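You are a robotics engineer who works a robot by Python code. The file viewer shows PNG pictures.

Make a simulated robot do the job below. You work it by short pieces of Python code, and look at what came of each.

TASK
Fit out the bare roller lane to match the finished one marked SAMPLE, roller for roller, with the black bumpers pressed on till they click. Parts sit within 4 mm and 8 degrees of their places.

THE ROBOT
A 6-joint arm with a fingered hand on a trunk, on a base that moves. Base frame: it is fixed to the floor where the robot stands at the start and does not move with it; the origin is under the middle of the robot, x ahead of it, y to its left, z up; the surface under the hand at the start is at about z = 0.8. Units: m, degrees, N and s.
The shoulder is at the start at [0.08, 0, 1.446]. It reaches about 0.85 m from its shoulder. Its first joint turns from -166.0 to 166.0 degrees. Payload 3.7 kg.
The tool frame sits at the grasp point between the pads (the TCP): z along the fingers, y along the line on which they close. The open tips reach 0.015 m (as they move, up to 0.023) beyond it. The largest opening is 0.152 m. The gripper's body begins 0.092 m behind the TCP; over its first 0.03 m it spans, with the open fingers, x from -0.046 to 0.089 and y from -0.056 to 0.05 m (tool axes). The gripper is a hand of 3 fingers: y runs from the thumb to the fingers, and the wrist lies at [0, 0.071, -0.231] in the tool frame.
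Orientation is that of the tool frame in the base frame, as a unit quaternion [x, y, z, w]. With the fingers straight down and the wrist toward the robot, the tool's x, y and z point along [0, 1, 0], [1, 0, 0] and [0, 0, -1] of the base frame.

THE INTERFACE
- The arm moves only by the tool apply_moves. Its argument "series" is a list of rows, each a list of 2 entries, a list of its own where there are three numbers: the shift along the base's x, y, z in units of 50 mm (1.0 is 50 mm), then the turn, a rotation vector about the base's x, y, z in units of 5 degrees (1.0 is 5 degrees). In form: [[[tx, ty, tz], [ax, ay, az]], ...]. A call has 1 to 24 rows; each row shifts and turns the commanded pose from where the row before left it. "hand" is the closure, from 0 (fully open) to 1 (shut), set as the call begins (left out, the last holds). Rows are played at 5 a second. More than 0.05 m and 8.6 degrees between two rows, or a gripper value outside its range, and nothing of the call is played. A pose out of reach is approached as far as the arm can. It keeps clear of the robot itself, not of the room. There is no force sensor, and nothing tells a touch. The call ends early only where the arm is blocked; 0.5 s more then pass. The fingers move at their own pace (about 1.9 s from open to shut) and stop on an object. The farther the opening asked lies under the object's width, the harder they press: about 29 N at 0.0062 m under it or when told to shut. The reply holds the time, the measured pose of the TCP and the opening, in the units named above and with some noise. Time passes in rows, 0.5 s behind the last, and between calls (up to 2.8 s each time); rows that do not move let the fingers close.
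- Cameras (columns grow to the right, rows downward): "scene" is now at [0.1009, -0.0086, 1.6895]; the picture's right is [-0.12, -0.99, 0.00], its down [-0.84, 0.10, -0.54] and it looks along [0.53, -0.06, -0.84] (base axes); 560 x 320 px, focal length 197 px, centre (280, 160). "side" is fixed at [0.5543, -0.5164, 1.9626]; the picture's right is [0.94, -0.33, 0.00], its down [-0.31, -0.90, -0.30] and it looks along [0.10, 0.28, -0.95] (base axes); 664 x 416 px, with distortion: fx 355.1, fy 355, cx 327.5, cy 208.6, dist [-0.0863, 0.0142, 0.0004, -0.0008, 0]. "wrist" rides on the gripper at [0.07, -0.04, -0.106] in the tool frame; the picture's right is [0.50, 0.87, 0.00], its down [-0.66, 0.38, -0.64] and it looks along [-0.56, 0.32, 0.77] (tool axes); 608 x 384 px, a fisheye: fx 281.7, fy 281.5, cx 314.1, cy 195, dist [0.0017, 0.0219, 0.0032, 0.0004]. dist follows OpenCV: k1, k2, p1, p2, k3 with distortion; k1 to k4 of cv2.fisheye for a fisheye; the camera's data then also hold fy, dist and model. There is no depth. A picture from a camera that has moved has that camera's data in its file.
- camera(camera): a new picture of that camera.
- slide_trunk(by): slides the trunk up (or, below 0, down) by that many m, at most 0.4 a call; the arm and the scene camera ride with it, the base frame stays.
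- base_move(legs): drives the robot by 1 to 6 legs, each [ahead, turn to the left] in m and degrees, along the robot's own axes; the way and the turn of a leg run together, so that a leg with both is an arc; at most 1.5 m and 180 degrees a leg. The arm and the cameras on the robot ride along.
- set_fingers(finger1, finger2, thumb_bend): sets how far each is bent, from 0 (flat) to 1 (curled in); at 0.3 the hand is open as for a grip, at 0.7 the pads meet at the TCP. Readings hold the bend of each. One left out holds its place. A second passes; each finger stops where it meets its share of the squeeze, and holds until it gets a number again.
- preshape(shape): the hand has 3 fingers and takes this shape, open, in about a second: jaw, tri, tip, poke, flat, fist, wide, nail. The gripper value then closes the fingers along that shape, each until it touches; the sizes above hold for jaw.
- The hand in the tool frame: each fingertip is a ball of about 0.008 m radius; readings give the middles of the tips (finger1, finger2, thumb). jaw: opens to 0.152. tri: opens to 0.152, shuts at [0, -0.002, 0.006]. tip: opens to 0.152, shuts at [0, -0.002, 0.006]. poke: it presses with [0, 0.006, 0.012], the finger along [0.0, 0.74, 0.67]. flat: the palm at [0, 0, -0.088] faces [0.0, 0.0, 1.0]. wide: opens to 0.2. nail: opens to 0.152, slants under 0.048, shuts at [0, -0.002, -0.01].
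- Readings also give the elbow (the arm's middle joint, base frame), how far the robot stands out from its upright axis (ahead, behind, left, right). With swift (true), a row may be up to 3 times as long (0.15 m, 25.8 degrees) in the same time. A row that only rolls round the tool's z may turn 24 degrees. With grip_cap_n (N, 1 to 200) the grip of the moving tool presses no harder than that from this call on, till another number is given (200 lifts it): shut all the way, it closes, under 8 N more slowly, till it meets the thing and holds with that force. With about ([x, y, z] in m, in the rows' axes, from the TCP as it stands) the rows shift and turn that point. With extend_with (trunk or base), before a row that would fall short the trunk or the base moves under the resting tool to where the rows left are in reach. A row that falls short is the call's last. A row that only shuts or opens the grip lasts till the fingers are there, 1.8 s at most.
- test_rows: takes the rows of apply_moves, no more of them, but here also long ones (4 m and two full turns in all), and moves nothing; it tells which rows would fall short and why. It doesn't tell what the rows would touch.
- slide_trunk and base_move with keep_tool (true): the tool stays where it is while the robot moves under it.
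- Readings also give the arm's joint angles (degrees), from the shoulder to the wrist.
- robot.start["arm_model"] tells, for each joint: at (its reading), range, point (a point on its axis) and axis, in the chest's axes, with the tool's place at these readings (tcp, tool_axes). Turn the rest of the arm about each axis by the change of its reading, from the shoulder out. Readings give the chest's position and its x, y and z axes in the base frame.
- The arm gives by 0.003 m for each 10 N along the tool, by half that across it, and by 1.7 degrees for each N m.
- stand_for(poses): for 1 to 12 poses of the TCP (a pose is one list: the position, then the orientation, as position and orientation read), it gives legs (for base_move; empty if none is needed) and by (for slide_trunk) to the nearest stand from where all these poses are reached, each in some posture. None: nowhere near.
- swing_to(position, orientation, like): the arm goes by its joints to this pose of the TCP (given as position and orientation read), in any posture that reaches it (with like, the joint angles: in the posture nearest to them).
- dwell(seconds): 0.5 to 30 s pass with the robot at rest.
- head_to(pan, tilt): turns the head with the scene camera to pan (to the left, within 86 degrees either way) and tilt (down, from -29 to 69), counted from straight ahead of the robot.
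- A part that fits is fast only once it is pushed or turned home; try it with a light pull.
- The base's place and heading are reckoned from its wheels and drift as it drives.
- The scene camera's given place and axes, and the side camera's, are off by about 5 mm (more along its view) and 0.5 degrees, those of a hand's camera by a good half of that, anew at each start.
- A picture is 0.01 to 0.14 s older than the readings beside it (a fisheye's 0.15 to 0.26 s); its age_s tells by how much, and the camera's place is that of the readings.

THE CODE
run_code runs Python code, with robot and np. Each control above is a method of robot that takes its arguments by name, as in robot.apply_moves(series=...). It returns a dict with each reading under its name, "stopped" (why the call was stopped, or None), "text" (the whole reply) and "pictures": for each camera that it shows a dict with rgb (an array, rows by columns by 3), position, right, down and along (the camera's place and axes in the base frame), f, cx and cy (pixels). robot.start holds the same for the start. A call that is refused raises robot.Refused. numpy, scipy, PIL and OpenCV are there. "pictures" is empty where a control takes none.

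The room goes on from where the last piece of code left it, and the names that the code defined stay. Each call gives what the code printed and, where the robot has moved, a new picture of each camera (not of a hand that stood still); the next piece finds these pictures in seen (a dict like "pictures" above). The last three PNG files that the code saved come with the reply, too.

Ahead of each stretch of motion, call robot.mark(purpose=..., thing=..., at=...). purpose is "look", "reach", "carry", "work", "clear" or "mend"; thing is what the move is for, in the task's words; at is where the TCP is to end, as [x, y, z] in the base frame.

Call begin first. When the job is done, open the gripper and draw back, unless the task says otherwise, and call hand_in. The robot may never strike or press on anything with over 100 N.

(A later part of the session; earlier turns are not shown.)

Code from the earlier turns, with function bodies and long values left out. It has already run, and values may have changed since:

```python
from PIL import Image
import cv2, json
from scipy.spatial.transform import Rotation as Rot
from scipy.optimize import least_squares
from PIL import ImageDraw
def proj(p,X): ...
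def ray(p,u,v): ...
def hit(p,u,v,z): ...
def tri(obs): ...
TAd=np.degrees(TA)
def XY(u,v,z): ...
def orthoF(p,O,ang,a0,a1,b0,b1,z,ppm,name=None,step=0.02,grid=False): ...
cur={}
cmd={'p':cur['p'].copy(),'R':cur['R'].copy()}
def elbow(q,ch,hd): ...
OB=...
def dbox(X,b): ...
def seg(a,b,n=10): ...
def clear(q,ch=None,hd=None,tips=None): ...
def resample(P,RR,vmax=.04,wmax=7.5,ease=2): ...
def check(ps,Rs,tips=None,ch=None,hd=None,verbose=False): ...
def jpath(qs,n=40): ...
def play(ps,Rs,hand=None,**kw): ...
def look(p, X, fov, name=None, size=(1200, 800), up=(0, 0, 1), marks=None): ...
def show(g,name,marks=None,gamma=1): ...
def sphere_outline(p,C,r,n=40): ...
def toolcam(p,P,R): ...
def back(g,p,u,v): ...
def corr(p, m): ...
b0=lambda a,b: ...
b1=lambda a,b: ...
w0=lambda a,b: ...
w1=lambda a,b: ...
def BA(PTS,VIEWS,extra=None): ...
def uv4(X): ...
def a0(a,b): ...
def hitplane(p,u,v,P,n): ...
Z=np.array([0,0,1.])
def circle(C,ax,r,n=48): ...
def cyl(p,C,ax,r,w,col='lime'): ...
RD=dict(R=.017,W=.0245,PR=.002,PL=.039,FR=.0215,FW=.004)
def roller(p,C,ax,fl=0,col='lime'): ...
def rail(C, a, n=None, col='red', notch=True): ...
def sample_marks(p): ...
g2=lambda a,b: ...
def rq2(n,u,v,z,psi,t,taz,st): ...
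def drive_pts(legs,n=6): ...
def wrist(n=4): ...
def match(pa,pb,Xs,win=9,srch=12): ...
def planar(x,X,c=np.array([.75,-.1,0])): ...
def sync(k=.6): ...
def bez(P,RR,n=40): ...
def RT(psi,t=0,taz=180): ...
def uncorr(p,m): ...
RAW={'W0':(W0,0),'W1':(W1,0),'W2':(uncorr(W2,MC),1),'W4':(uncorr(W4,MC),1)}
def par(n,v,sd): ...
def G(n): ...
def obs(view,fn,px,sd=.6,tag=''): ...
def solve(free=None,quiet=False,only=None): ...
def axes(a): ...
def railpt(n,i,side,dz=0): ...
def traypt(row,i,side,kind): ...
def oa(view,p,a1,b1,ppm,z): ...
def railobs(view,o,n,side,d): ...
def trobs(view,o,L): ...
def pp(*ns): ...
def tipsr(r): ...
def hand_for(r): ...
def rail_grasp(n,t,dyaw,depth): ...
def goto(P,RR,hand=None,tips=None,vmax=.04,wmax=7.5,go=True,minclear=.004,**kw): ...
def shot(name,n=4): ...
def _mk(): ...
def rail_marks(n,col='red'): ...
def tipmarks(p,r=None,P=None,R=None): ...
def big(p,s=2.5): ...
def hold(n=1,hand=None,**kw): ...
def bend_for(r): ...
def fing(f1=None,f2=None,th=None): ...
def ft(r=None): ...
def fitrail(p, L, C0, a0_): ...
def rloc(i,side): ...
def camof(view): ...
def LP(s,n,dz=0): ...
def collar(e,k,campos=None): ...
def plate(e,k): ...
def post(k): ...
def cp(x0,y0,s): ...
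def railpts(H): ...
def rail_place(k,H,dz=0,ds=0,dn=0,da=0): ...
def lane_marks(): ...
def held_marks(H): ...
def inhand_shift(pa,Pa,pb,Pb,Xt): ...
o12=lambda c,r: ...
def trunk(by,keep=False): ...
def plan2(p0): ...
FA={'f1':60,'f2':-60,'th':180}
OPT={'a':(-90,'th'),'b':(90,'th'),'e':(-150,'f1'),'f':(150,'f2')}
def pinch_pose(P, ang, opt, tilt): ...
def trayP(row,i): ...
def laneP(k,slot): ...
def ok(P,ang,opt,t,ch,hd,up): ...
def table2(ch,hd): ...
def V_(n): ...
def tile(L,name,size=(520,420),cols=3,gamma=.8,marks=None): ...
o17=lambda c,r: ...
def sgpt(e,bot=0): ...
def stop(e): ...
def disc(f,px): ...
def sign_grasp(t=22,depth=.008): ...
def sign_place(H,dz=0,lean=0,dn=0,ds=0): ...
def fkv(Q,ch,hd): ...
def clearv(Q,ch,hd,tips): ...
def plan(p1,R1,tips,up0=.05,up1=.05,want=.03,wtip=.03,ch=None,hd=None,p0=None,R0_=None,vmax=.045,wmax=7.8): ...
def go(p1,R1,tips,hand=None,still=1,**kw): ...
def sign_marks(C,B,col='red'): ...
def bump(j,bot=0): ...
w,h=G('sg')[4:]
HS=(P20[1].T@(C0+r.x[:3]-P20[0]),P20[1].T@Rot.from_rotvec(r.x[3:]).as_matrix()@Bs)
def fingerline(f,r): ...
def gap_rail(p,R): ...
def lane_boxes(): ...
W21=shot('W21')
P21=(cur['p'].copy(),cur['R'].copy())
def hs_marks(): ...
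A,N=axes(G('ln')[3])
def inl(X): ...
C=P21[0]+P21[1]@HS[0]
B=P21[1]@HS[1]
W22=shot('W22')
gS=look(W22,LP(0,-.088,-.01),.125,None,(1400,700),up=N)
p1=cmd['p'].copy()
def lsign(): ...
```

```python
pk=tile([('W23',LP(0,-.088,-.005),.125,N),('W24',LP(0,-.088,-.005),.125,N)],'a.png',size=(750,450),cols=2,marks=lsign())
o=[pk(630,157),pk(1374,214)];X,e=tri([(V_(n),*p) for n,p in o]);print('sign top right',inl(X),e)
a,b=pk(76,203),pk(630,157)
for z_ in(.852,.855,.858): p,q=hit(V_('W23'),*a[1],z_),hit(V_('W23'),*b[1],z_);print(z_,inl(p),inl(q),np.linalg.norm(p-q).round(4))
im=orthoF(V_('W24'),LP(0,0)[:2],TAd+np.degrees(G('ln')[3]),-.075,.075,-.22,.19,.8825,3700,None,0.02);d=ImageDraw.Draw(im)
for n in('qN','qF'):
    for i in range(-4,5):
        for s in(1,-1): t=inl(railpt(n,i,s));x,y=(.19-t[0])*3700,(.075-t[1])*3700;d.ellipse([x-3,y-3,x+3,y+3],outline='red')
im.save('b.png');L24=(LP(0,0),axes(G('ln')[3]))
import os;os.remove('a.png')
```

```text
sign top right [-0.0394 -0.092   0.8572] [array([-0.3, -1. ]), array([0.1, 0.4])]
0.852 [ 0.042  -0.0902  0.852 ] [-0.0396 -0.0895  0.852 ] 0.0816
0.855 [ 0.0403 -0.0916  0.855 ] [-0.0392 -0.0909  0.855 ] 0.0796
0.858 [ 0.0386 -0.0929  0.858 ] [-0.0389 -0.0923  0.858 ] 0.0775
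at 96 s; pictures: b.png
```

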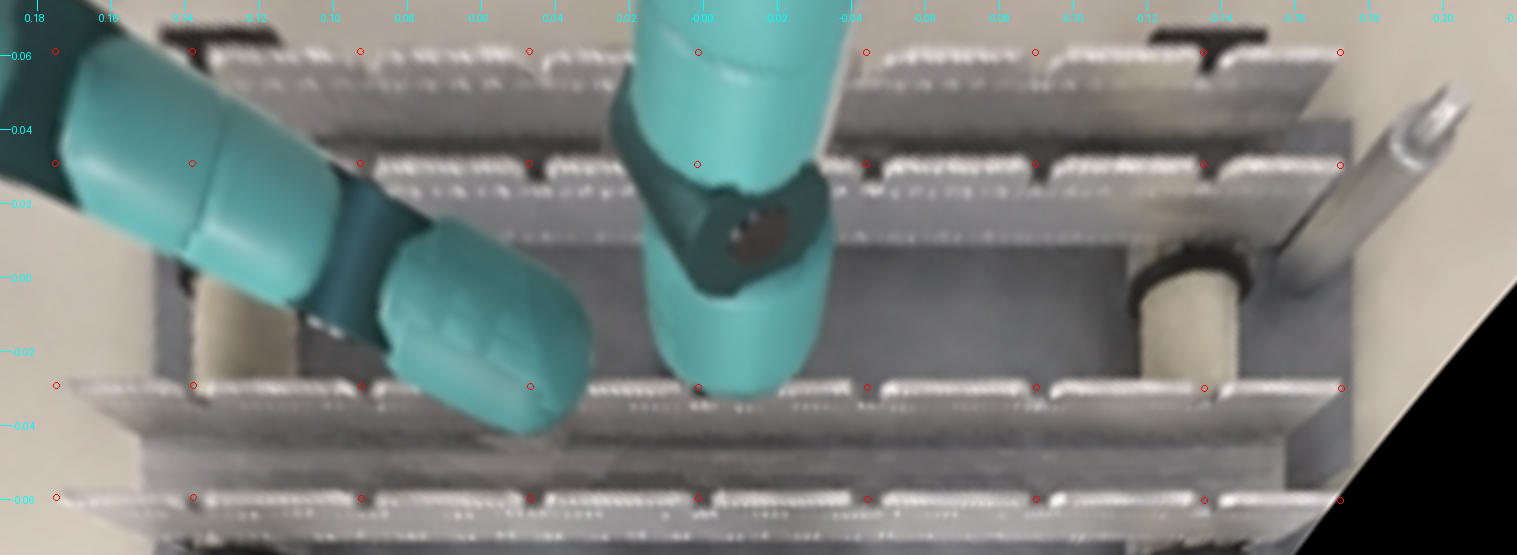

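```python
MC=G('m').copy()
def laneP(k,slot):
    n='qN' if k<0 else 'qF';return railpt(n,slot-4,0,.008)
def laneang(k): return np.degrees(G('qN' if k<0 else 'qF')[3])
def trayang(): return np.degrees(G('tr')[3])
def setpinch(opt,r,third=.3):
    t=OPT[opt][1];b=bend_for(r);v={f:(third if f==t else b) for f in FA}
    return fing(v['f1'],v['f2'],v['th'])
def ptips(opt,r=.03):
    t=OPT[opt][1];return [np.array([np.sin(np.radians(FA[f])),np.cos(np.radians(FA[f])),0])*(.084 if f==t else r)+Z*.006 for f in FA]
def tilts(P,ang,opt,up=.04):
    return [t for t in range(6,38,2) if ok(P,ang,opt,t,cur['ch'],cur['hd'],up)]
for nm,(row,i),(k,s) in[('W',(1,2),(1,7)),('Y',(1,-3),(-1,7)),('W',(1,3),(-1,6)),('W',(0,1),(-1,5)),('W',(0,0),(1,5)),('Y',(1,-2),(-1,4)),('W',(0,-1),(1,4))]:
    print(nm,row,i,tilts(trayP(row,i),trayang(),'e'),k,s,tilts(laneP(k,s),laneang(k),'e'))
def tray_marks(p,L):
    m=[]
    for row,i in L: m+=roller(p,traypt(row,i,0,'pin'),axes(G('tr')[3])[1],-1 if(row==1 and i<2) else 0)
    return m
pG,RG_=pinch_pose(trayP(1,2),trayang(),'e',12)
robot.mark(purpose='reach',thing='white roller',at=pG.tolist())
setpinch('e',.030)
go(pG+Z*.03,RG_,ptips('e'),up0=.0,up1=.05);ft()
W25=shot('W25');show(big(W25,2.5),'a.png',tray_marks(W25,[(1,2),(1,3),(1,1),(0,2),(0,3)])+tipmarks(W25),.8)
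```

```text
W 1 2 [6, 8, 10, 12, 14, 16, 18, 20, 22, 24, 26] 1 7 [6, 8, 10, 12, 14, 16, 18, 20, 22, 24, 26, 28, 30, 32, 34, 36]
Y 1 -3 [6, 8, 10, 12, 14, 16, 18, 20, 22, 24, 26, 28, 30, 32, 34, 36] -1 7 [6, 8, 10, 12, 14, 16, 18, 20, 22, 24, 26, 28, 30, 32, 34, 36]
W 1 3 [6, 8, 10, 12, 14] -1 6 [6, 8, 10, 12, 14, 16, 18, 20, 22, 24, 26, 28, 30, 32, 34, 36]
W 0 1 [6, 8, 10, 12, 14, 16, 18, 20, 22, 24, 26, 28, 30, 32, 34, 36] -1 5 [6, 8, 10, 12, 14, 16, 18, 20, 22, 24, 26, 28, 30, 32, 34, 36]
W 0 0 [6, 8, 10, 12, 14, 16, 18, 20, 22, 24, 26, 28, 30, 32, 34, 36] 1 5 [14, 16, 18, 20, 22, 24, 26, 28, 30, 32, 34, 36]
Y 1 -2 [6, 8, 10, 12, 14, 16, 18, 20, 22, 24, 26, 28, 30, 32, 34, 36] -1 4 [16, 18, 20, 22, 24, 26, 28, 30, 32, 34, 36]
W 0 -1 [6, 8, 10, 12, 14, 16, 18, 20, 22, 24, 26, 28, 30, 32, 34, 36] 1 4 [26, 28, 30, 32, 34, 36]
t 96.8 r [73.3 31.2 31. ] z [7.1 5.4 6.3] bend [0.36, 0.58, 0.58] stopped None
{'rows': 18, 'arm': np.float64(0.051), 'tip': np.float64(0.032), 'margin': np.float64(7.8), 'zmax': np.float64(1.024), 'q': [-3.0, 41.0, 56.0, 1.0, -61.0, 160.0]}
t 100.9 err [-0.6 -0.1  0.6] [-0.23  0.29 -0.19] q [ -3.9  41.1  55.    0.7 -61.1 160.3] chest [0.2334 0.0934 1.3602] bend [0.3, 0.58, 0.58] open 0.0876
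t 100.9 r [84.7 31.2 31. ] z [6.2 5.4 6.3] bend [0.3, 0.58, 0.58] stopped None
at 101 s; pictures: scene, wrist, side, a.png
```

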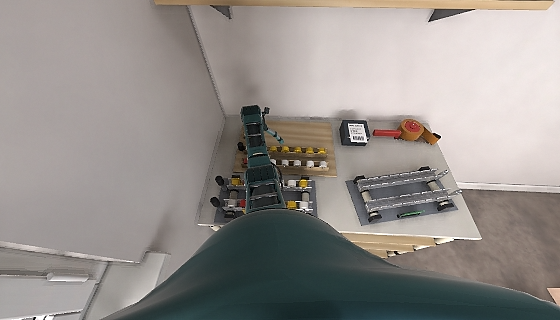

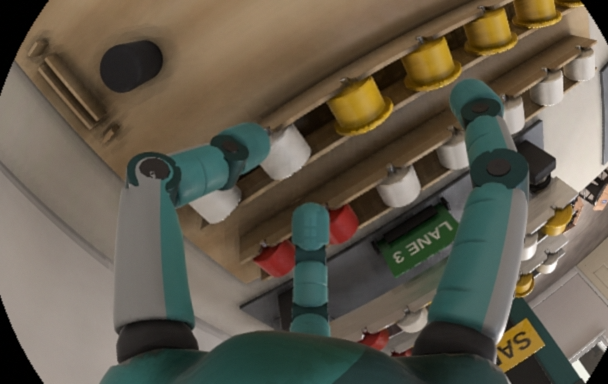

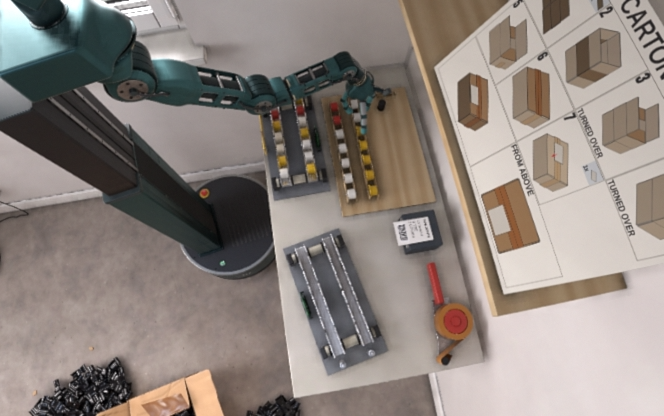

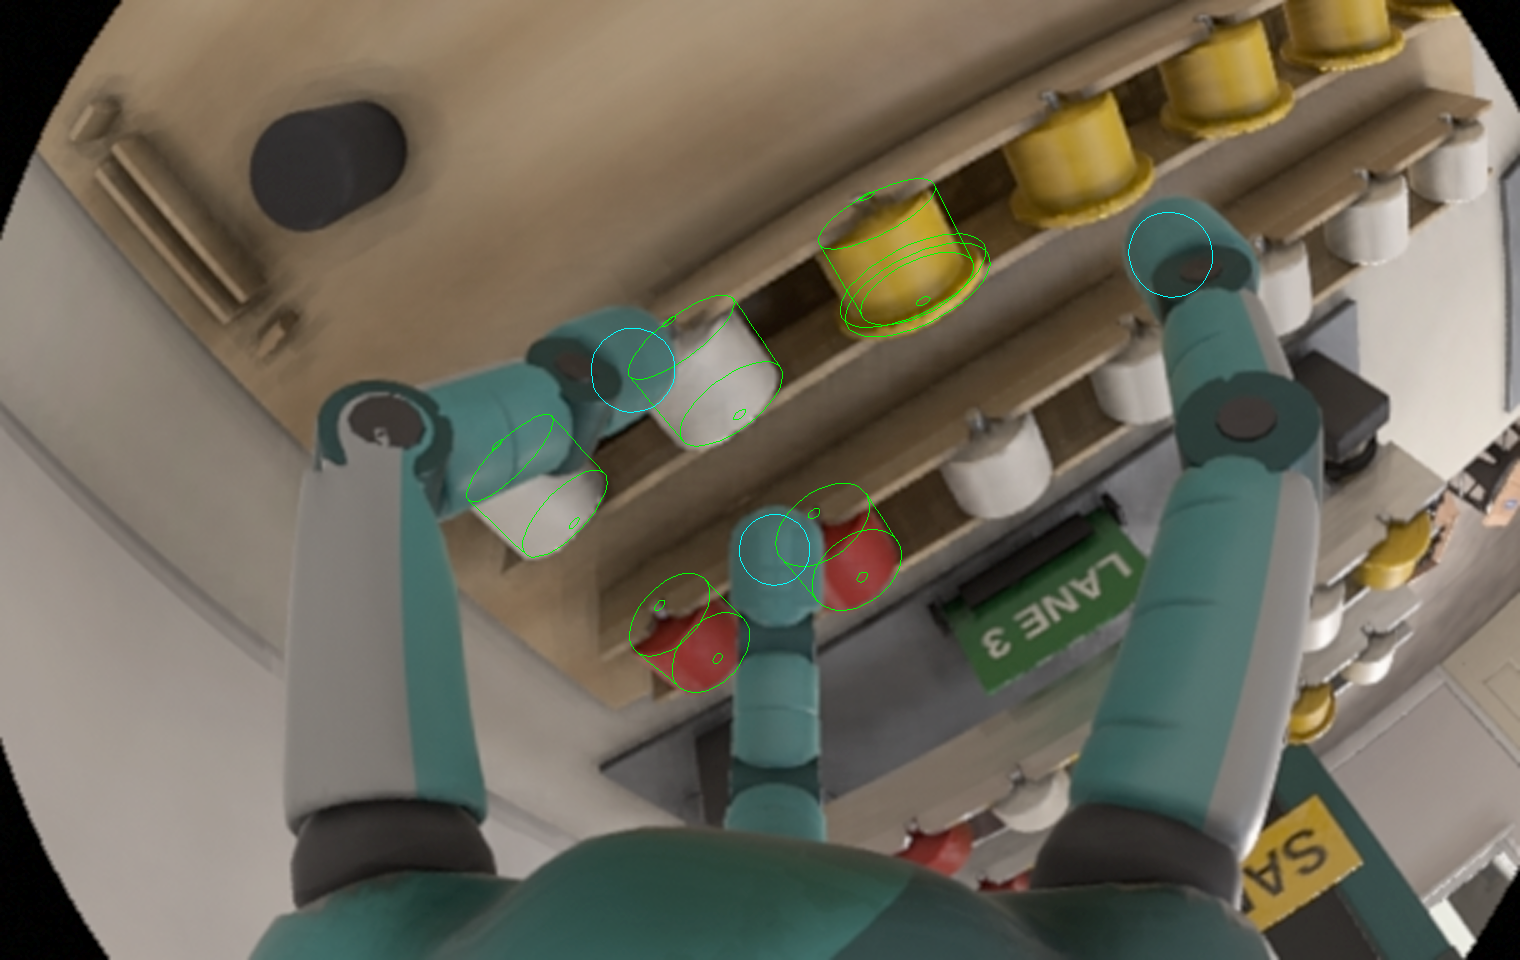

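```python
def line(p1,steps,R=None,**kw):
    p0=cmd['p'].copy();R=cmd['R'] if R is None else R;return play([p0+(p1-p0)*s for s in steps],[R]*len(steps),**kw)
sync(.5)
line(pG,[.15,.45,.75,.93,1,1],RG_)
W26=shot('W26')
b=bend_for(.019);fing(None,b,b)
W27=shot('W27')
robot.mark(purpose='carry',thing='white roller',at=(pG+Z*.03).tolist())
line(pG+Z*.03,[.1,.3,.57,.85,1,1]);ft()
W28=shot('W28');P28=(cur['p'].copy(),cur['R'].copy())
C=traypt(1,2,0,'pin');Nt=axes(G('tr')[3])[1]
ims=[np.array(show(look(p,C+Z*dz,.085,None,(520,560),up=Z),None,roller(p,C+Z*dz,Nt),.8)) for p,dz in[(W26,0),(W27,0),(W28,.03)]]
Image.fromarray(np.hstack(ims)).save('a.png')
```

```text
t 102.1 err [-0.2 -0.8 -0.1] [0.31 0.08 0.14] q [ -3.5  41.7  47.3   1.9 -53.8 159.2] chest [0.2333 0.0935 1.3602] bend [0.3, 0.58, 0.58] open 0.0876
t 103.4 r [84.7 22.1 20.2] z [6.2 7.1 6.6] bend [0.3, 0.63, 0.64] stopped None
t 104.7 err [ 1.  -0.5  0.5] [0.4  0.02 0.14] q [ -3.5  41.3  54.7   1.7 -60.7 159.4] chest [0.2333 0.0937 1.3602] bend [0.3, 0.63, 0.64] open 0.0809
t 104.7 r [84.7 22.1 19.5] z [6.2 7.1 6. ] bend [0.3, 0.63, 0.64] stopped None
at 105 s; pictures: scene, wrist, side, a.png
```

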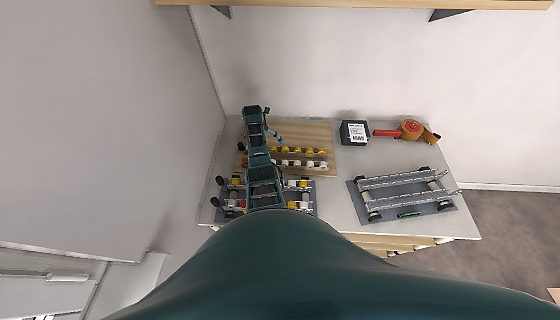

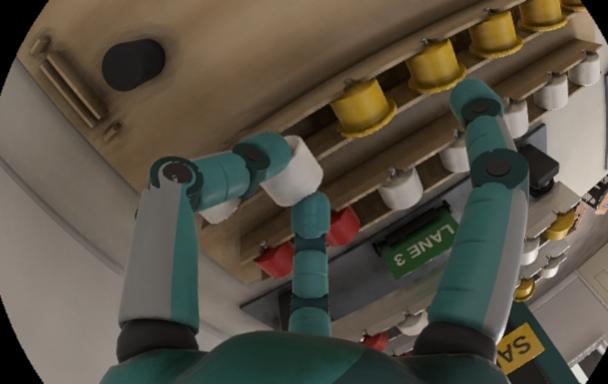

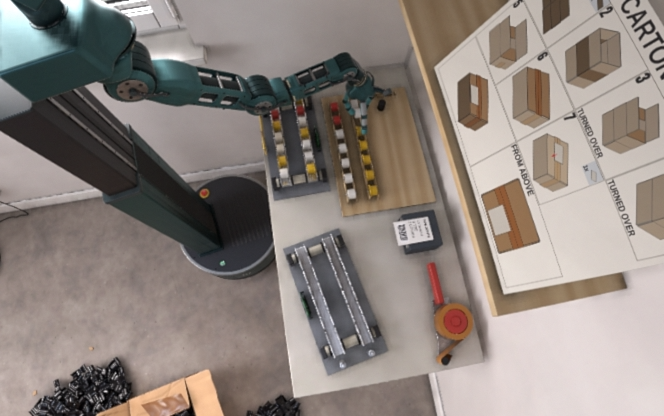

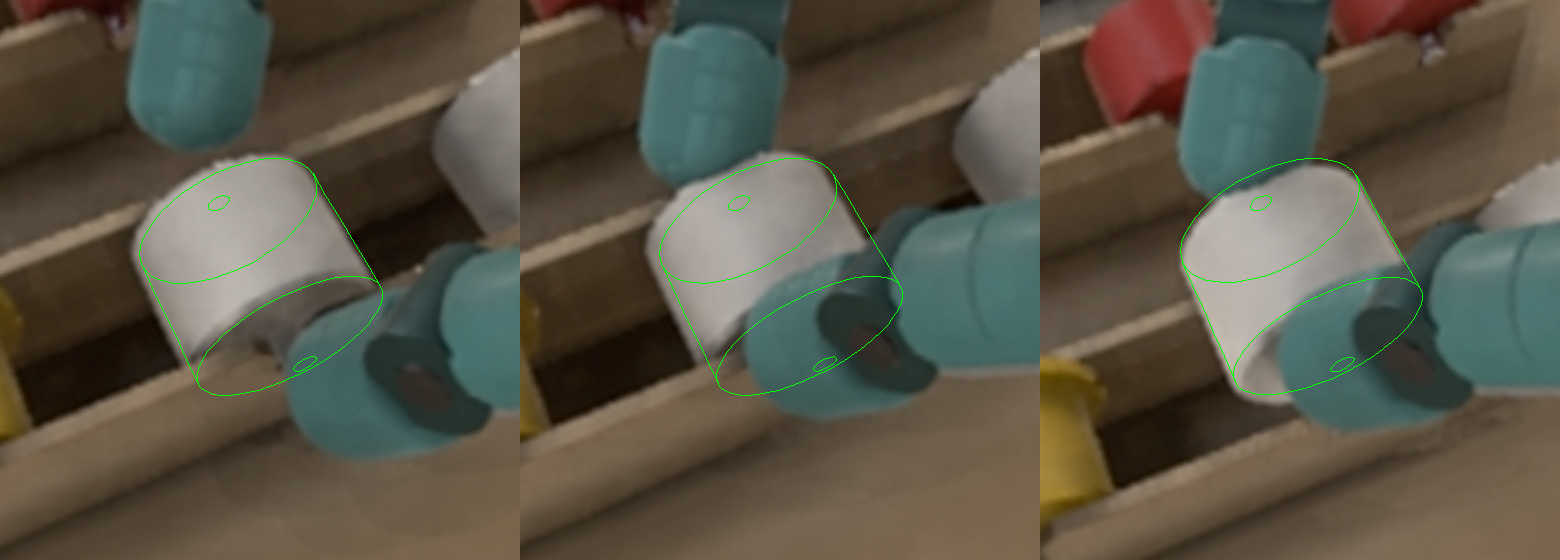

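```python
from scipy.ndimage import map_coordinates, gaussian_filter
def finger_mask(p,P,R,tips,grow=.002):
    m=np.zeros(p['rgb'].shape[:2],np.uint8)
    for f,t in zip(('f1','f2','th'),tips):
        X,rad=fingerline(f,np.hypot(t[0],t[1]))
        for x,rr in zip(X,rad): cv2.fillConvexPoly(m,np.round(proj(p,sphere_outline(p,P+R@x,max(rr,.0105)+grow,16))).astype(np.int32),1)
    return m
def silhouette(p,C,ax,fl=0):
    # outline of the roller's body (and flange) as seen from p
    from scipy.spatial import ConvexHull
    pts=np.vstack([circle(C+k*ax*RD['W']/2,ax,RD['R'],40)[:-1] for k in(1,-1)]);w=proj(p,pts);hull=ConvexHull(w).vertices
    return pts,hull
def outline(p,C,ax,fl=0):
    # points on the outline with outward normals, as functions of the pose through (side, angle, radius)
    out=[];e1=np.cross(ax,Z);e1/=np.linalg.norm(e1);e2=np.cross(e1,ax)
    parts=[(-RD['W']/2,RD['W']/2,RD['R'])]+([tuple(sorted((fl*RD['W']/2,fl*(RD['W']/2-RD['FW']))))+(RD['FR'],)] if fl else [])
    from scipy.spatial import ConvexHull
    polys=[];loc=[]
    for a,b,r in parts:
        t=np.linspace(0,2*np.pi,60,endpoint=False);L=np.vstack([np.stack([np.full(60,s),r*np.cos(t),r*np.sin(t)],1) for s in(a,b)])
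        w=proj(p,C+L@np.array([ax,e1,e2]));h=ConvexHull(w).vertices;polys.append(w[h]);Q=[]
        for i,j in zip(h,np.roll(h,-1)):
            k=max(1,int(np.linalg.norm(w[i]-w[j])/2));n=(w[j]-w[i])[::-1]*[1,-1];n/=np.linalg.norm(n)+1e-9
            for s in(np.arange(k)+.5)/k: Q.append((L[i]*(1-s)+L[j]*s,n))
        loc.append(Q)
    for i,Q in enumerate(loc):
        for l,n in Q:
            w=proj(p,C+l@np.array([ax,e1,e2]))
            if all(cv2.pointPolygonTest(polys[j].astype(np.float32),tuple(map(float,w)),True)<-1 for j in range(len(polys)) if j!=i): out.append((l,n))
    return np.array([o[0] for o in out]),np.array([o[1] for o in out])
def score_img(rgb,col):
    f=rgb.astype(float);r,g,b=f[...,0],f[...,1],f[...,2]
    if col=='R': return (r-g)
    if col=='Y': return (r+g)/2-b*1.25
    return np.minimum(np.minimum(r,g),b)*1.0+(b-r)*1.0*(r>b)+(r-g)*1.5*(g>r)
def fit_roller(p,C0,ax0,col,fl,mask,sd=(.003,.003,.0008),sa=4,up=Z):
    S=gaussian_filter(score_img(p['rgb'],col),.6);e1=np.cross(ax0,up);e1/=np.linalg.norm(e1);e2=np.cross(e1,ax0);x=np.zeros(5)
    def pose(x): a=ax0+e1*x[3]+e2*x[4];return C0+ax0*x[0]+e1*x[1]+e2*x[2],a/np.linalg.norm(a)
    def pts(x,L): C,a=pose(x);u1=np.cross(a,Z);u1/=np.linalg.norm(u1);return C+L@np.array([a,u1,np.cross(u1,a)])
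    for rng in(7,4,2.5):
        L,n=outline(p,*pose(x),fl);w=proj(p,pts(x,L));t=np.arange(-rng,rng+.01,.25)
        smp=lambda I,d:map_coordinates(I,[(w[:,None,1]+n[:,None,1]*(t+d)),(w[:,None,0]+n[:,None,0]*(t+d))],order=1,mode='nearest')
        gr=smp(S,-.8)-smp(S,.8);k=gr.argmax(1);st=gr.max(1);okk=(st>10)&(k>0)&(k<len(t)-1)&(map_coordinates(mask,[w[:,1],w[:,0]],order=0)==0)
        tg=w+n*t[k][:,None]
        f=lambda x:np.concatenate([((proj(p,pts(x,L[okk]))-tg[okk])*n[okk]).sum(1)/1.2,x[:3]/np.array(sd),x[3:]/np.radians(sa)])
        r=least_squares(f,x,x_scale=1e-3,loss='soft_l1',f_scale=.7);x=r.x
    print('roller fit: shift (axial, along, up) mm',(x[:3]*1e3).round(1),'axis deg',np.degrees(x[3:]).round(1),'n',okk.sum(),'rms px',(np.sqrt(np.mean(r.fun[:-5]**2))*1.2).round(2))
    return pose(x)+(tg[okk],)
P26=(pG,RG_)
tp=cur['r']['fingertips']
m0=finger_mask(W26,pG,RG_,ptips('e',.031));m0[:]=m0
Cf,af,e_=fit_roller(W28,C+Z*.03,Nt,'W',0,finger_mask(W28,*P28,tp))
HRo=(P28[1].T@(Cf-P28[0]),P28[1].T@af);print(HRo)
g=look(W28,Cf,.085,None,(600,600),up=Z);im=show(g,None,roller(W28,Cf,af),.8);d=ImageDraw.Draw(im)
for q_ in e_: x,y=proj(g,W28['position']+ray(W28,*q_));d.ellipse([x-2,y-2,x+2,y+2],fill='red')
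im.save('a.png')
```

```text
roller fit: shift (axial, along, up) mm [1.3 0.5 0.2] axis deg [0.9 0.5] n 48 rms px 0.21
(array([-0.01207448, -0.00733634,  0.02048913]), array([ 0.51677855, -0.85609847, -0.00594367]))
at 105 s; pictures: a.png
```

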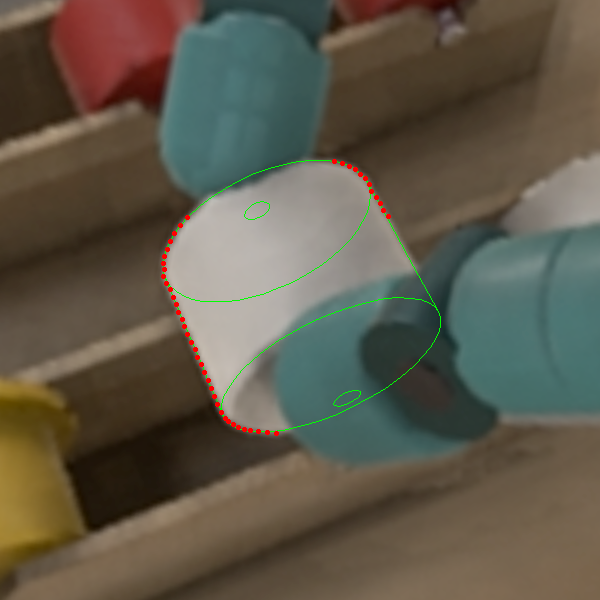

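```python
def qn(k): return 'qN' if k<0 else 'qF'
def roller_place(k,slot,H,opt,tilt):
    _,R=pinch_pose(laneP(k,slot),laneang(k),opt,tilt);Nn=axes(G(qn(k))[3])[1];a=R@H[1];Nn=Nn*np.sign(a@Nn)
    c=np.cross(a,Nn);R=Rot.from_rotvec(c).as_matrix()@R
    return railpt(qn(k),slot-4,0,-.0063)-R@H[0],R
def rail_lines(k):
    u,v,z,a=G(qn(k));A,N=axes(a);C=XY(u,v,z);pi=G('rl')[0];o=[]
    for s in(1,-1):
        for w_ in(.0137,.0167):
            for i in range(-4,4):
                a0_=max(i*pi+.0057,-.174);a1_=min((i+1)*pi-.0057,.174);o.append((seg(C+A*a0_+N*s*w_,C+A*a1_+N*s*w_,5),'red'))
    return o
def carry_roller(k,slot,H,opt,tilt,name,hover=.028):
    pF,RF=roller_place(k,slot,H,opt,tilt);pH=pF+Z*hover
    robot.mark(purpose='carry',thing=name,at=pF.tolist())
    tips=ptips(opt,.022)+[H[0]+np.array([0,0,.01])]
    go(pH,RF,tips,up0=.05,up1=.05)
    return pF,RF
pF,RF=carry_roller(1,7,HRo,'e',12,'white roller');ft()
W29=shot('W29');P29=(cur['p'].copy(),cur['R'].copy())
Cn,an=P29[0]+P29[1]@HRo[0],P29[1]@HRo[1]
g=look(W29,Cn-Z*.018,.15,None,(1200,800),up=Z);show(g,'a.png',roller(W29,Cn,an)+rail_lines(1),.9);print(inl(Cn),inl(railpt('qF',3,0)))
```

```text
{'rows': 14, 'arm': np.float64(0.074), 'tip': np.float64(0.018), 'margin': np.float64(12.2), 'zmax': np.float64(0.953), 'q': [58.0, 35.0, 76.0, 34.0, -99.0, 96.0]}
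t 108.1 err [-0.5 -1.2 -0.7] [ 0.09 -0.05  0.07] q [ 57.4  34.9  75.7  34.1 -99.1  95.4] chest [0.2334 0.0936 1.3602] bend [0.3, 0.63, 0.64] open 0.0806
t 108.1 r [84.7 22.1 19.5] z [6.2 7.1 6. ] bend [0.3, 0.63, 0.64] stopped None
[0.137  0.0454 0.9039] [0.1381 0.046  0.8829]
at 108 s; pictures: scene, wrist, side, a.png
```

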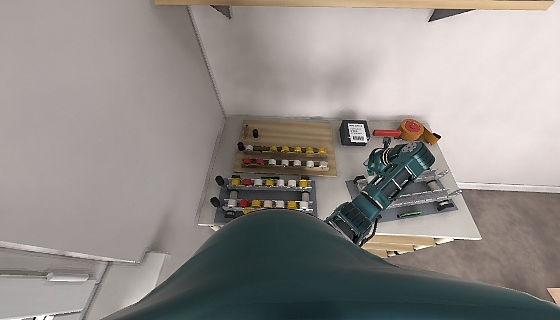

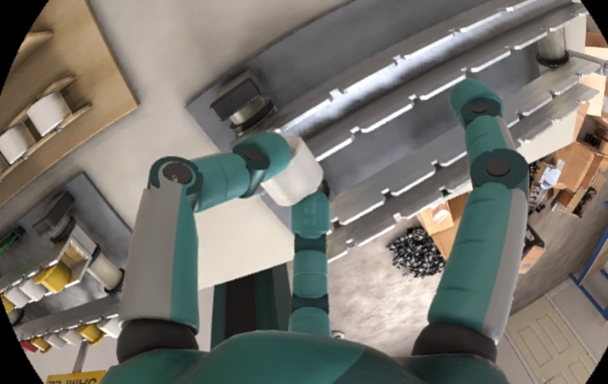

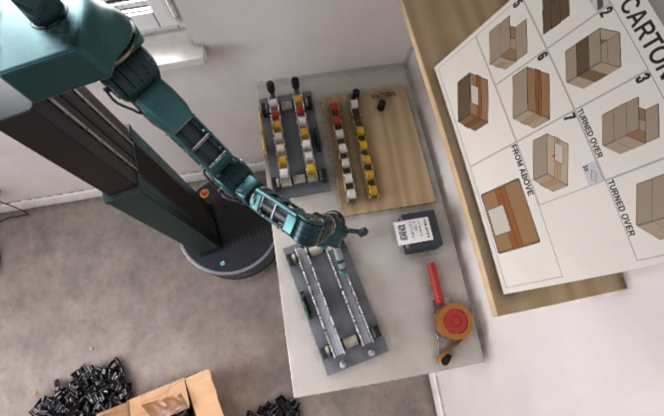

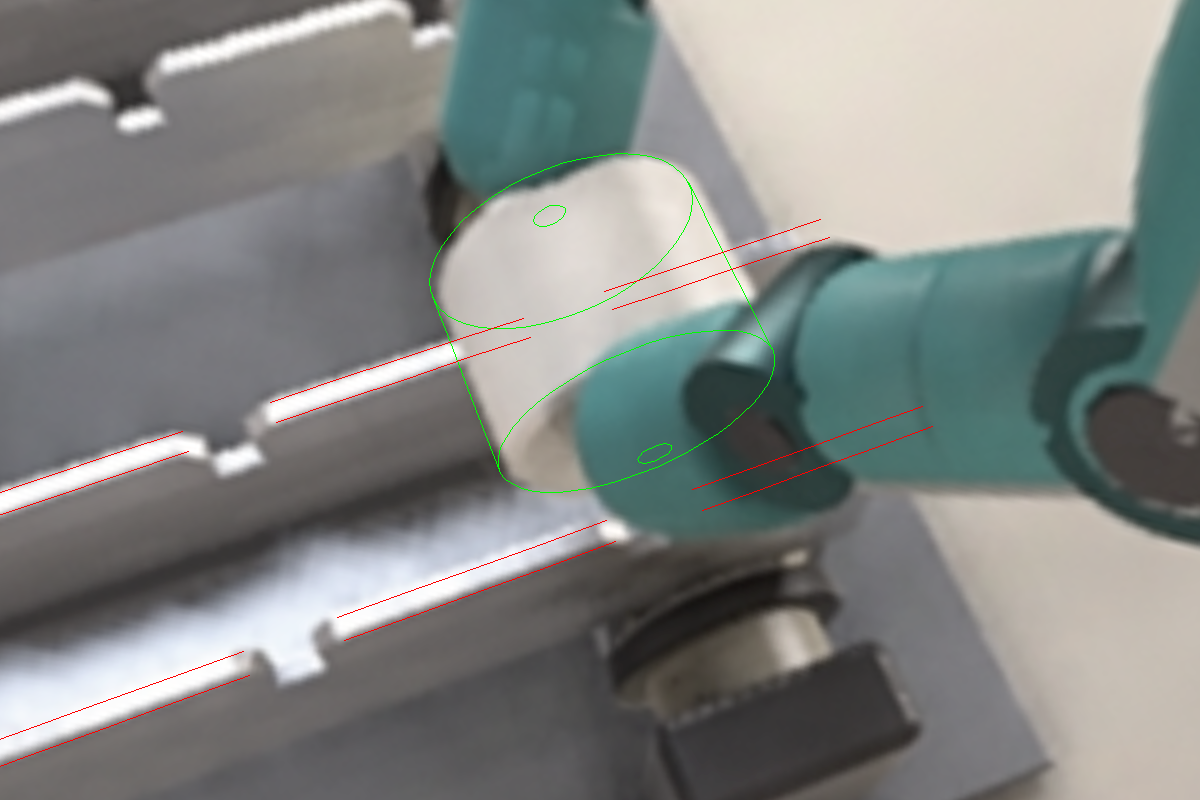

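```python
def fit_rail_view(p,k,slot,mask):
    u,v,z,a=G(qn(k));A,N=axes(a);C=XY(u,v,z);pi=G('rl')[0];I=gaussian_filter(p['rgb'].astype(float).mean(2),.4)
    s=np.arange(-.17,.17,.001);s=s[np.abs(s-(slot-4)*pi)<.115];ph=np.abs((s+pi/2)%pi-pi/2)
    top=np.array([C+A*x+N*q*.0152 for q in(1,-1) for x in s]);ph=np.tile(ph,2);w=proj(p,top)
    vis=(w[:,0]>8)&(w[:,0]<600)&(w[:,1]>8)&(w[:,1]<320);top,ph,w=top[vis],ph[vis],w[vis];vis=mask[w[:,1].astype(int),w[:,0].astype(int)]==0;top,ph=top[vis],ph[vis]
    sm=lambda X:map_coordinates(I,proj(p,X).T[::-1],order=1,mode='nearest')
    T_=top[ph>.007];dn=np.arange(-.004,.0041,.0001);sc_=[np.mean(sm(T_+N*d)-.5*sm(T_+N*(d+.003))-.5*sm(T_+N*(d-.003))) for d in dn];n0=dn[np.argmax(sc_)]
    ds=np.arange(-.005,.0051,.0002);E=top[(ph>.0057)&(ph<.012)];Gp=top[ph<.0057];s2=[np.mean(sm(E+N*n0+A*d))-np.mean(sm(Gp+N*n0+A*d)) for d in ds] if len(Gp)>5 else [0]*len(ds)
    s0=ds[np.argmax(s2)];print('rail in view: dn %.1f (score %.0f) ds %.1f (score %.0f) n %d'%(n0*1e3,max(sc_),s0*1e3,max(s2),len(T_)))
    return (n0 if max(sc_)>12 else 0),(s0 if max(s2)>12 else 0)
def measure_hover(k,slot,H,col,fl,name,img='a.png'):
    p=shot(name);P=(cur['p'].copy(),cur['R'].copy());m=finger_mask(p,*P,cur['r']['fingertips'])
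    C,a,e=fit_roller(p,P[0]+P[1]@H[0],P[1]@H[1],col,fl,m,sd=(.001,.002,.0005),sa=2)
    cv2.fillConvexPoly(m,cv2.convexHull(np.round(proj(p,np.vstack([circle(C+q*a*.014,a,.023 if fl else .019,20) for q in(1,-1)]))).astype(np.int32)),1)
    n0,s0=fit_rail_view(p,k,slot,m);A,N=axes(G(qn(k))[3]);T_=railpt(qn(k),slot-4,0,-.0063)+N*n0+A*s0;d=T_-C
    print('to go: along %.1f across %.1f down %.1f; axis yaw %.1f tilt %.1f'%(d@A*1e3,d@N*1e3,-d[2]*1e3,np.degrees(a@A*np.sign(a@N)),np.degrees(a[2]*np.sign(a@N))))
    g=look(p,C-Z*.018,.15,None,(750,520),up=Z);im=show(g,None,roller(p,C,a,fl)+[(l+N*n0+A*s0,c) for l,c in rail_lines(k)],.9)
    return d,(P[1].T@(C-P[0]),P[1].T@a),im
d,H2,im=measure_hover(1,7,HRo,'W',0,'W29')
assert np.hypot(d[0],d[1])<.004
def lower(d,short=.0005):
    p0=cmd['p'].copy();h=d*[1,1,0];D=-d[2]-short
    return play([p0+h-Z*D*s for s in(.08,.3,.55,.75,.9,1,1)],[cmd['R']]*7)
lower(d);ft()
def seat_view(k,slot,fl,name,size=(750,520)):
    p=shot(name);Nn=axes(G(qn(k))[3])[1];T_=railpt(qn(k),slot-4,0,-.0063)
    return show(look(p,T_,.12,None,size,up=Z),None,roller(p,T_,Nn,k if fl else 0),.9)
im2=seat_view(1,7,0,'W30')
Image.fromarray(np.hstack([np.array(im),np.array(im2)])).save('a.png')
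```

```text
roller fit: shift (axial, along, up) mm [ 0.5 -0.8  0. ] axis deg [-0.1 -0.2] n 37 rms px 0.25
rail in view: dn -0.4 (score 109) ds -0.0 (score 70) n 149
to go: along 0.3 across -0.4 down 27.4; axis yaw 0.2 tilt -0.2
t 109.5 err [ 0.5 -0.2  1. ] [ 0.09 -0.05  0.07] q [ 57.3  34.1  71.5  33.7 -94.8  92.6] chest [0.2332 0.0935 1.3602] bend [0.3, 0.63, 0.64] open 0.0806
t 109.5 r [84.7 22.1 19.5] z [6.2 7.1 6. ] bend [0.3, 0.63, 0.64] stopped None
at 110 s; pictures: scene, wrist, side, a.png
```

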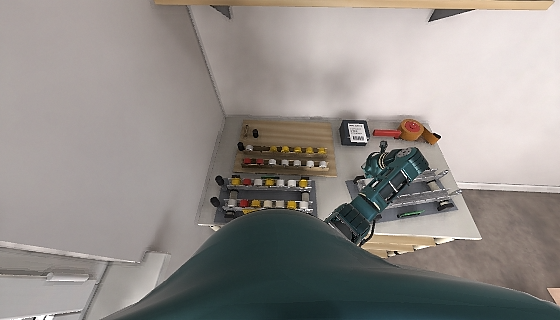

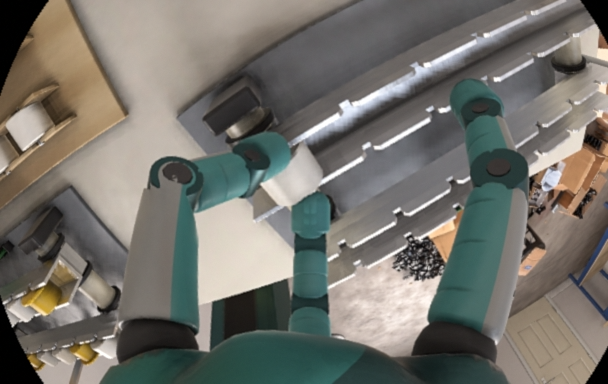

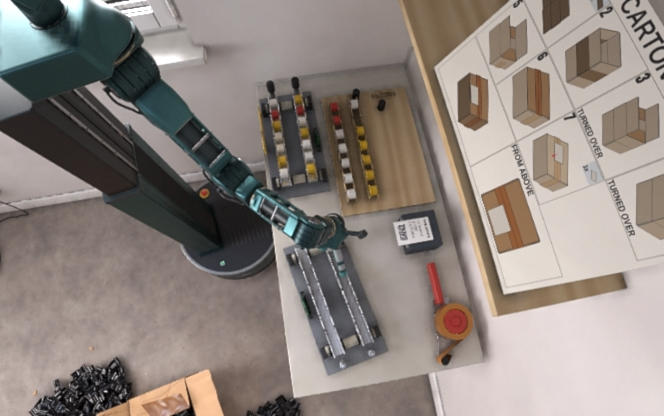

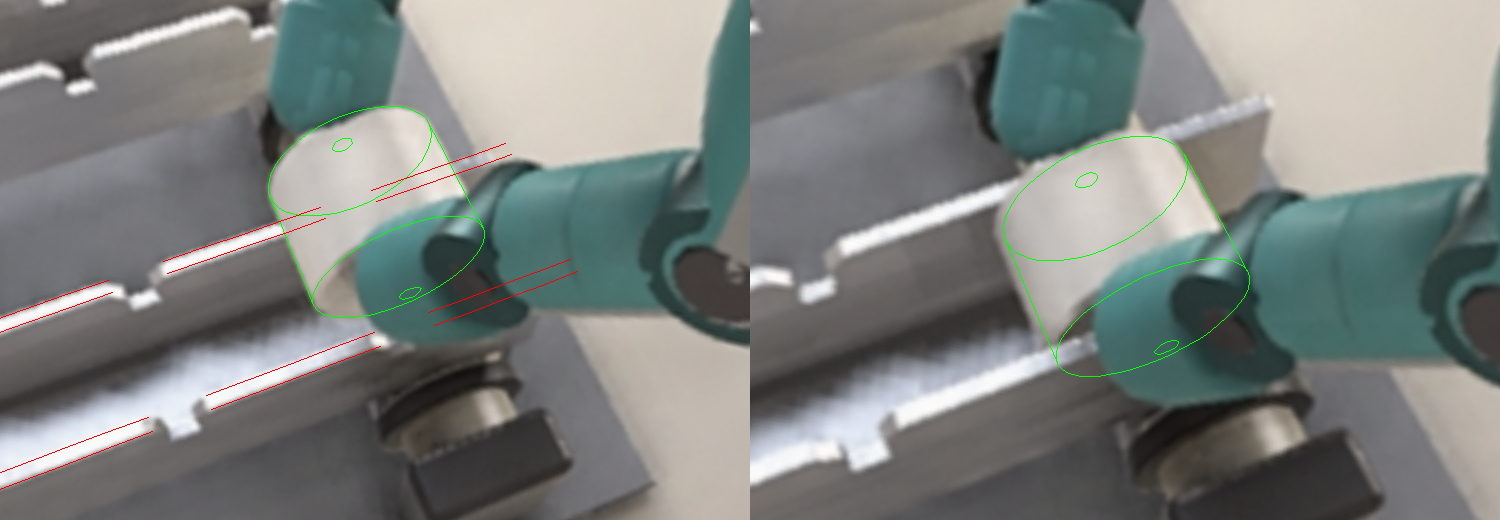

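```python
def release(opt,name):
    robot.mark(purpose='clear',thing=name,at=(cmd['p']+Z*.05).tolist())
    t=OPT[opt][1];b=bend_for(.030);v={f:(None if f==t else b) for f in FA};fing(v['f1'],v['f2'],v['th'])
def seat_check(k,slot,col,fl,name):
    p=shot(name);m=finger_mask(p,cur['p'],cur['R'],cur['r']['fingertips']);Nn=axes(G(qn(k))[3])[1];T_=railpt(qn(k),slot-4,0,-.0063)
    return show(look(p,T_,.10,None,(750,560),up=Z),None,roller(p,T_,Nn,k if fl else 0)+rail_lines(k),.9)
release('e','white roller')
seat_check(1,7,'W',0,'W31').save('a.png')
```

```text
t 110.6 r [84.7 32.1 31.4] z [6.2 6.4 5.9] bend [0.3, 0.58, 0.58] stopped None
at 111 s; pictures: scene, wrist, side, a.png
```

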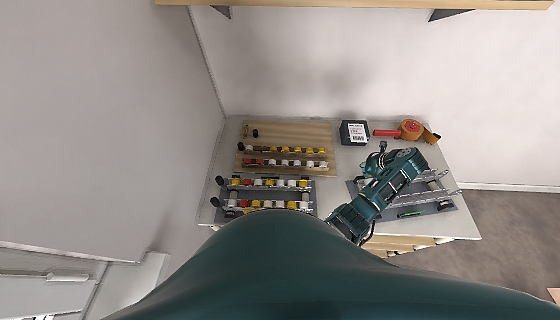

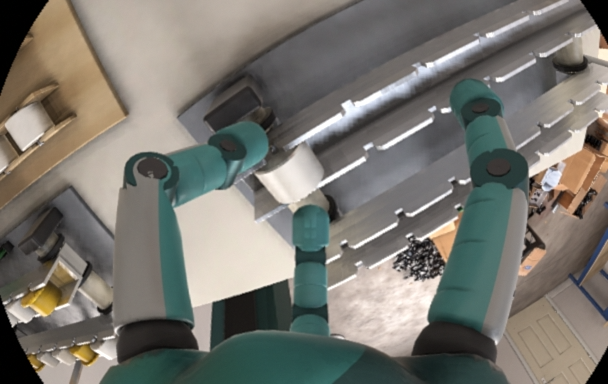

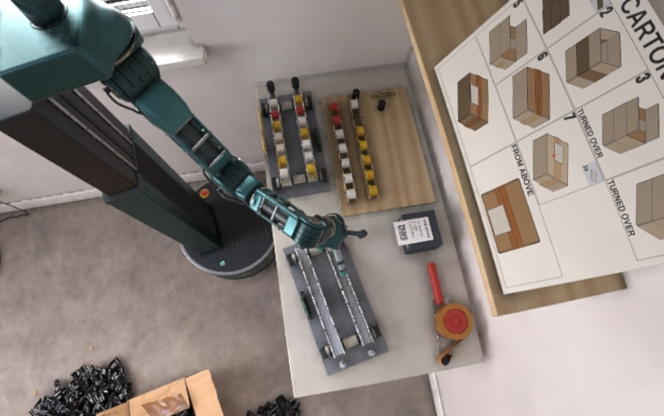

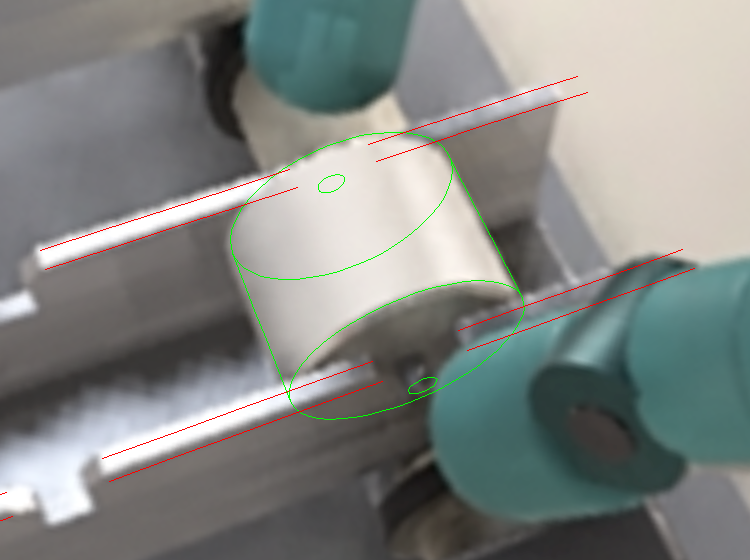

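```python
LTOP=.897;lane_boxes();OB['tray']=(.74,.89,-.07,.37,.79,.855);OB['tray2']=(.89,1.06,-.1,.39,.79,.81);OB['bump2']=(.94,.975,.285,.32,.79,.846)
NM={'W':'white roller','Y':'yellow roller','R':'red roller'}
def flow(pre,p1,R1,tips,post,vmax=.045,slow=.012,**kw):
    # straight up by pre, a planned arc, straight down by post to p1
    a=cmd['p']+Z*pre;b=p1+Z*post
    ps,Rs,info=plan(b,R1,tips,p0=a,R0_=cmd['R'],vmax=.006,wmax=1.2,**kw);print({k:(float(v) if k!='q' else v) for k,v in info.items() if k!='rows'})
    assert info['arm']>.012 and info['tip']>.006 and info['margin']>1.2
    P=list(seg(cmd['p'],a,8))+ps+list(seg(b,p1,8)[1:]);RR=[cmd['R']]*8+Rs+[R1]*7;P=np.array(P)
    ds=np.linalg.norm(np.diff(P,axis=0),axis=1);S=np.r_[0,np.cumsum(ds)];m=(S[1:]+S[:-1])/2
    v=np.minimum(vmax,np.minimum(.006+.75*m,.005+.55*(S[-1]-m)))
    dr=np.array([Rot.from_matrix(y@x.T).magnitude()*57.296 for x,y in zip(RR,RR[1:])])
    T=np.r_[0,np.cumsum(np.maximum(np.maximum(ds/v,dr/7.8),1e-9))];n=int(np.ceil(T[-1]));t=np.linspace(0,T[-1],n+1)[1:]
    from scipy.spatial.transform import Slerp
    return list(np.stack([np.interp(t,T,P[:,k]) for k in range(3)],-1)),list(Slerp(T,Rot.from_matrix(np.array(RR)))(np.clip(t,0,T[-1])).as_matrix())
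def flow_go(pre,p1,R1,tips,post,still=1,hand=None,**kw):
    ps,Rs=flow(pre,p1,R1,tips,post,**kw);return play(ps+ps[-1:]*still,Rs+Rs[-1:]*still,hand)
cnt=[40]
def nm(): cnt[0]+=1;return 'W%d'%cnt[0]
def pinch(opt):
    t=OPT[opt][1];b=bend_for(.019);v={f:(None if f==t else b) for f in FA};r=fing(v['f1'],v['f2'],v['th'])
    T=[np.array(x) for x,f in zip(r['fingertips'],('f1','f2','th')) if f!=t];g=np.linalg.norm(T[0]-T[1]);print('tip gap %.1f'%(g*1e3));return g
TOFF=np.zeros(3)
def pick_roller(row,i,col,opt,tilt,pre=.025):
    fl=-1 if col=='Y' else 0
    pG,RG_=pinch_pose(trayP(row,i),trayang(),opt,tilt);pG=pG+TOFF
    robot.mark(purpose='reach',thing=NM[col],at=pG.tolist())
    flow_go(pre,pG,RG_,ptips(opt),.025,still=0,up0=.03,up1=.03)
    pinch(opt)
    C=traypt(row,i,0,'pin')+TOFF;Nt=axes(G('tr')[3])[1];p=shot(nm(),2)
    im=show(look(p,C,.10,None,(500,520),up=Z),None,roller(p,C,Nt,fl),.8)
    H=(RG_.T@(C-pG),RG_.T@Nt)
    return H,im
def carry_to(k,slot,H,col,opt,tilt):
    fl=-1 if col=='Y' else 0
    pF,RF=roller_place(k,slot,H,opt,tilt);pH=pF+Z*(.033 if fl else .028)
    if fl: assert (RF@H[1])@axes(G(qn(k))[3])[1]*fl*k>0,'flange the wrong way'
    robot.mark(purpose='carry',thing=NM[col],at=pF.tolist())
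    flow_go(.032,pH,RF,ptips(opt,.022)+[H[0]+np.array([0,0,.011])],.018,up0=.03,up1=.03);ft()
    return measure_hover(k,slot,H,col,fl,nm())
def set_down(k,slot,d,H,col,opt):
    fl=-1 if col=='Y' else 0
    assert np.hypot(d[0],d[1])<.0045
    lower(d,0.);p=shot(nm());m=finger_mask(p,cur['p'],cur['R'],cur['r']['fingertips'])
    C0=cur['p']+cur['R']@H[0];C,a,e=fit_roller(p,C0,cur['R']@H[1],col,fl,m,sd=(.002,.003,.002),sa=3)
    if np.linalg.norm(C-C0)>.003 or len(e)<12:
        print('NOT RELEASED');return False,show(look(p,C0,.10,None,(750,560),up=Z),None,roller(p,C0,cur['R']@H[1],fl),.9)
    release(opt,NM[col]);return True,seat_check(k,slot,col,fl,nm())
def strip(ims,name='a.png',h=460):
    ims=[i.resize((int(i.width*h/i.height),h),Image.LANCZOS) for i in ims];Image.fromarray(np.hstack([np.array(i) for i in ims])).save(name)
sync(.4)
H,im0=pick_roller(1,-3,'Y','e',12)
d,H2,im1=carry_to(-1,7,H,'Y','e',12)
strip([im0,im1],h=520)
```

```text
{'arm': 0.074, 'tip': 0.031, 'margin': 14.7, 'zmax': 0.946, 'q': [29.0, 44.0, 48.0, 21.0, -63.0, 123.0]}
t 113.0 err [ 1.2 -0.2  0.5] [-0.05  0.18  0.07] q [ 28.6  46.1  38.7  22.8 -56.6 119.9] chest [0.2333 0.0937 1.3602] bend [0.3, 0.58, 0.58] open 0.0881
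t 114.2 r [84.7 20.6 20.5] z [6.2 7.3 6. ] bend [0.3, 0.63, 0.63] stopped None
tip gap 35.9
{'arm': 0.079, 'tip': 0.023, 'margin': 3.0, 'zmax': 0.974, 'q': [68.0, 29.0, 91.0, 38.0, -112.0, 95.0]}
t 117.4 err [-1.  -1.7  0.9] [-0.09  0.09  0.  ] q [  67.6   28.1   89.2   37.4 -109.    92.4] chest [0.2331 0.0934 1.3602] bend [0.3, 0.63, 0.63] open 0.081
t 117.4 r [84.7 20.1 20.5] z [6.2 7.  6. ] bend [0.3, 0.63, 0.63] stopped None
roller fit: shift (axial, along, up) mm [ 0.7 -0.6 -2.3] axis deg [-1.6 -1.7] n 51 rms px 0.46
rail in view: dn 1.2 (score 86) ds 1.4 (score 65) n 144
to go: along 2.6 across 1.6 down 31.6; axis yaw 1.6 tilt -1.7
at 117 s; pictures: scene, wrist, side, a.png
```

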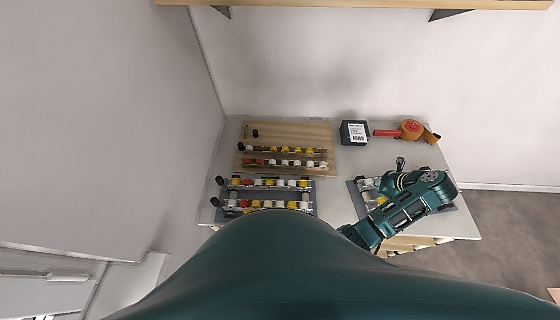

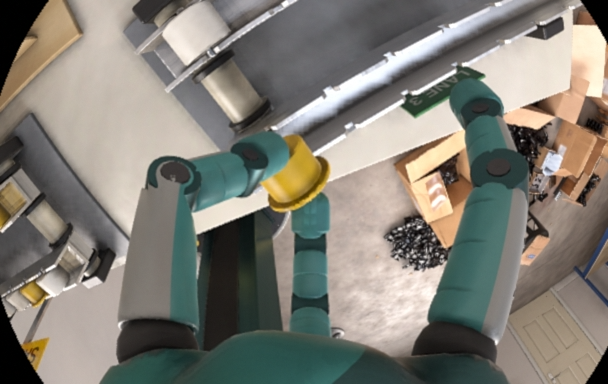

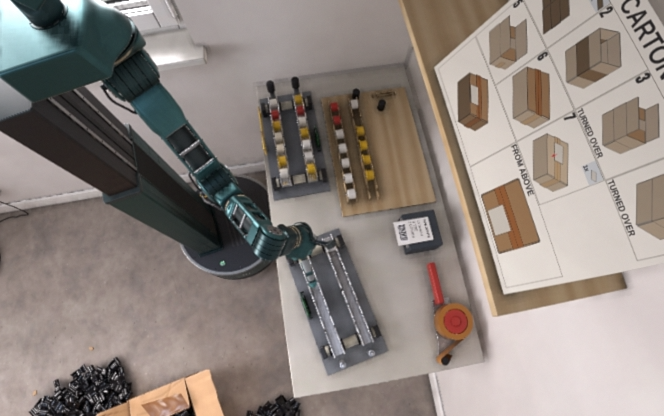

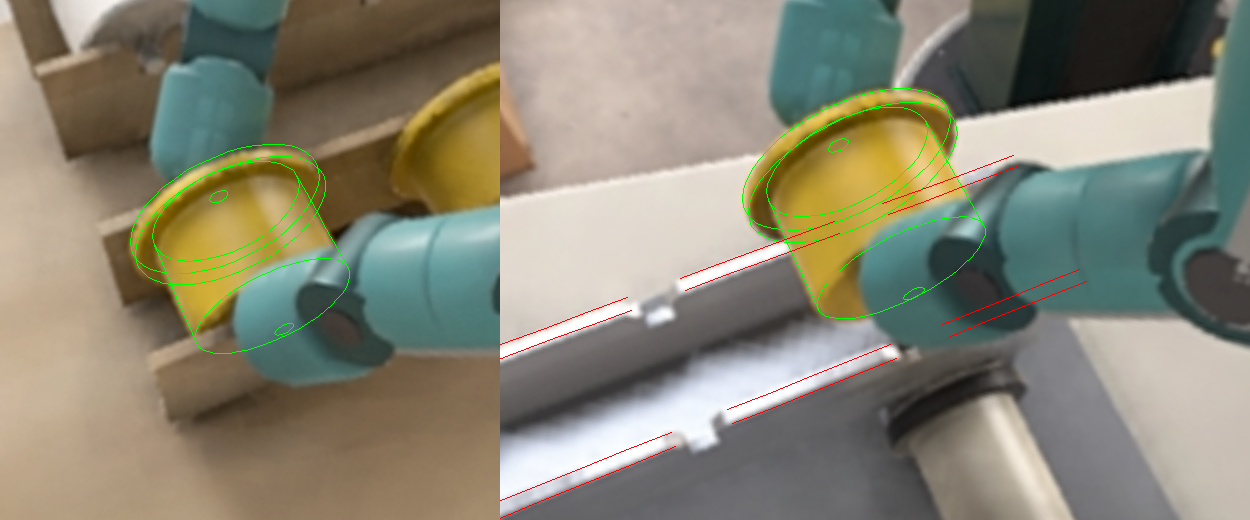

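```python
p=corr(RAW['W%d'%cnt[0]][0],G('m'));m=finger_mask(p,cur['p'],cur['R'],cur['r']['fingertips'])
for fr in(.0205,.02,.0197):
    RD['FR']=fr;fit_roller(p,cur['p']+cur['R']@H[0],cur['R']@H[1],'Y',-1,m,sd=(.001,.002,.001),sa=2)
```

```text
roller fit: shift (axial, along, up) mm [ 1.3 -0.4 -0.7] axis deg [-1.9 -1. ] n 50 rms px 0.28
roller fit: shift (axial, along, up) mm [ 2.  -0.2  0.8] axis deg [-2.  -0.5] n 49 rms px 0.44
roller fit: shift (axial, along, up) mm [ 2.5 -0.   1.9] axis deg [-2.2 -0.1] n 49 rms px 0.56
at 117 s; pictures: none, as the robot has not moved
```

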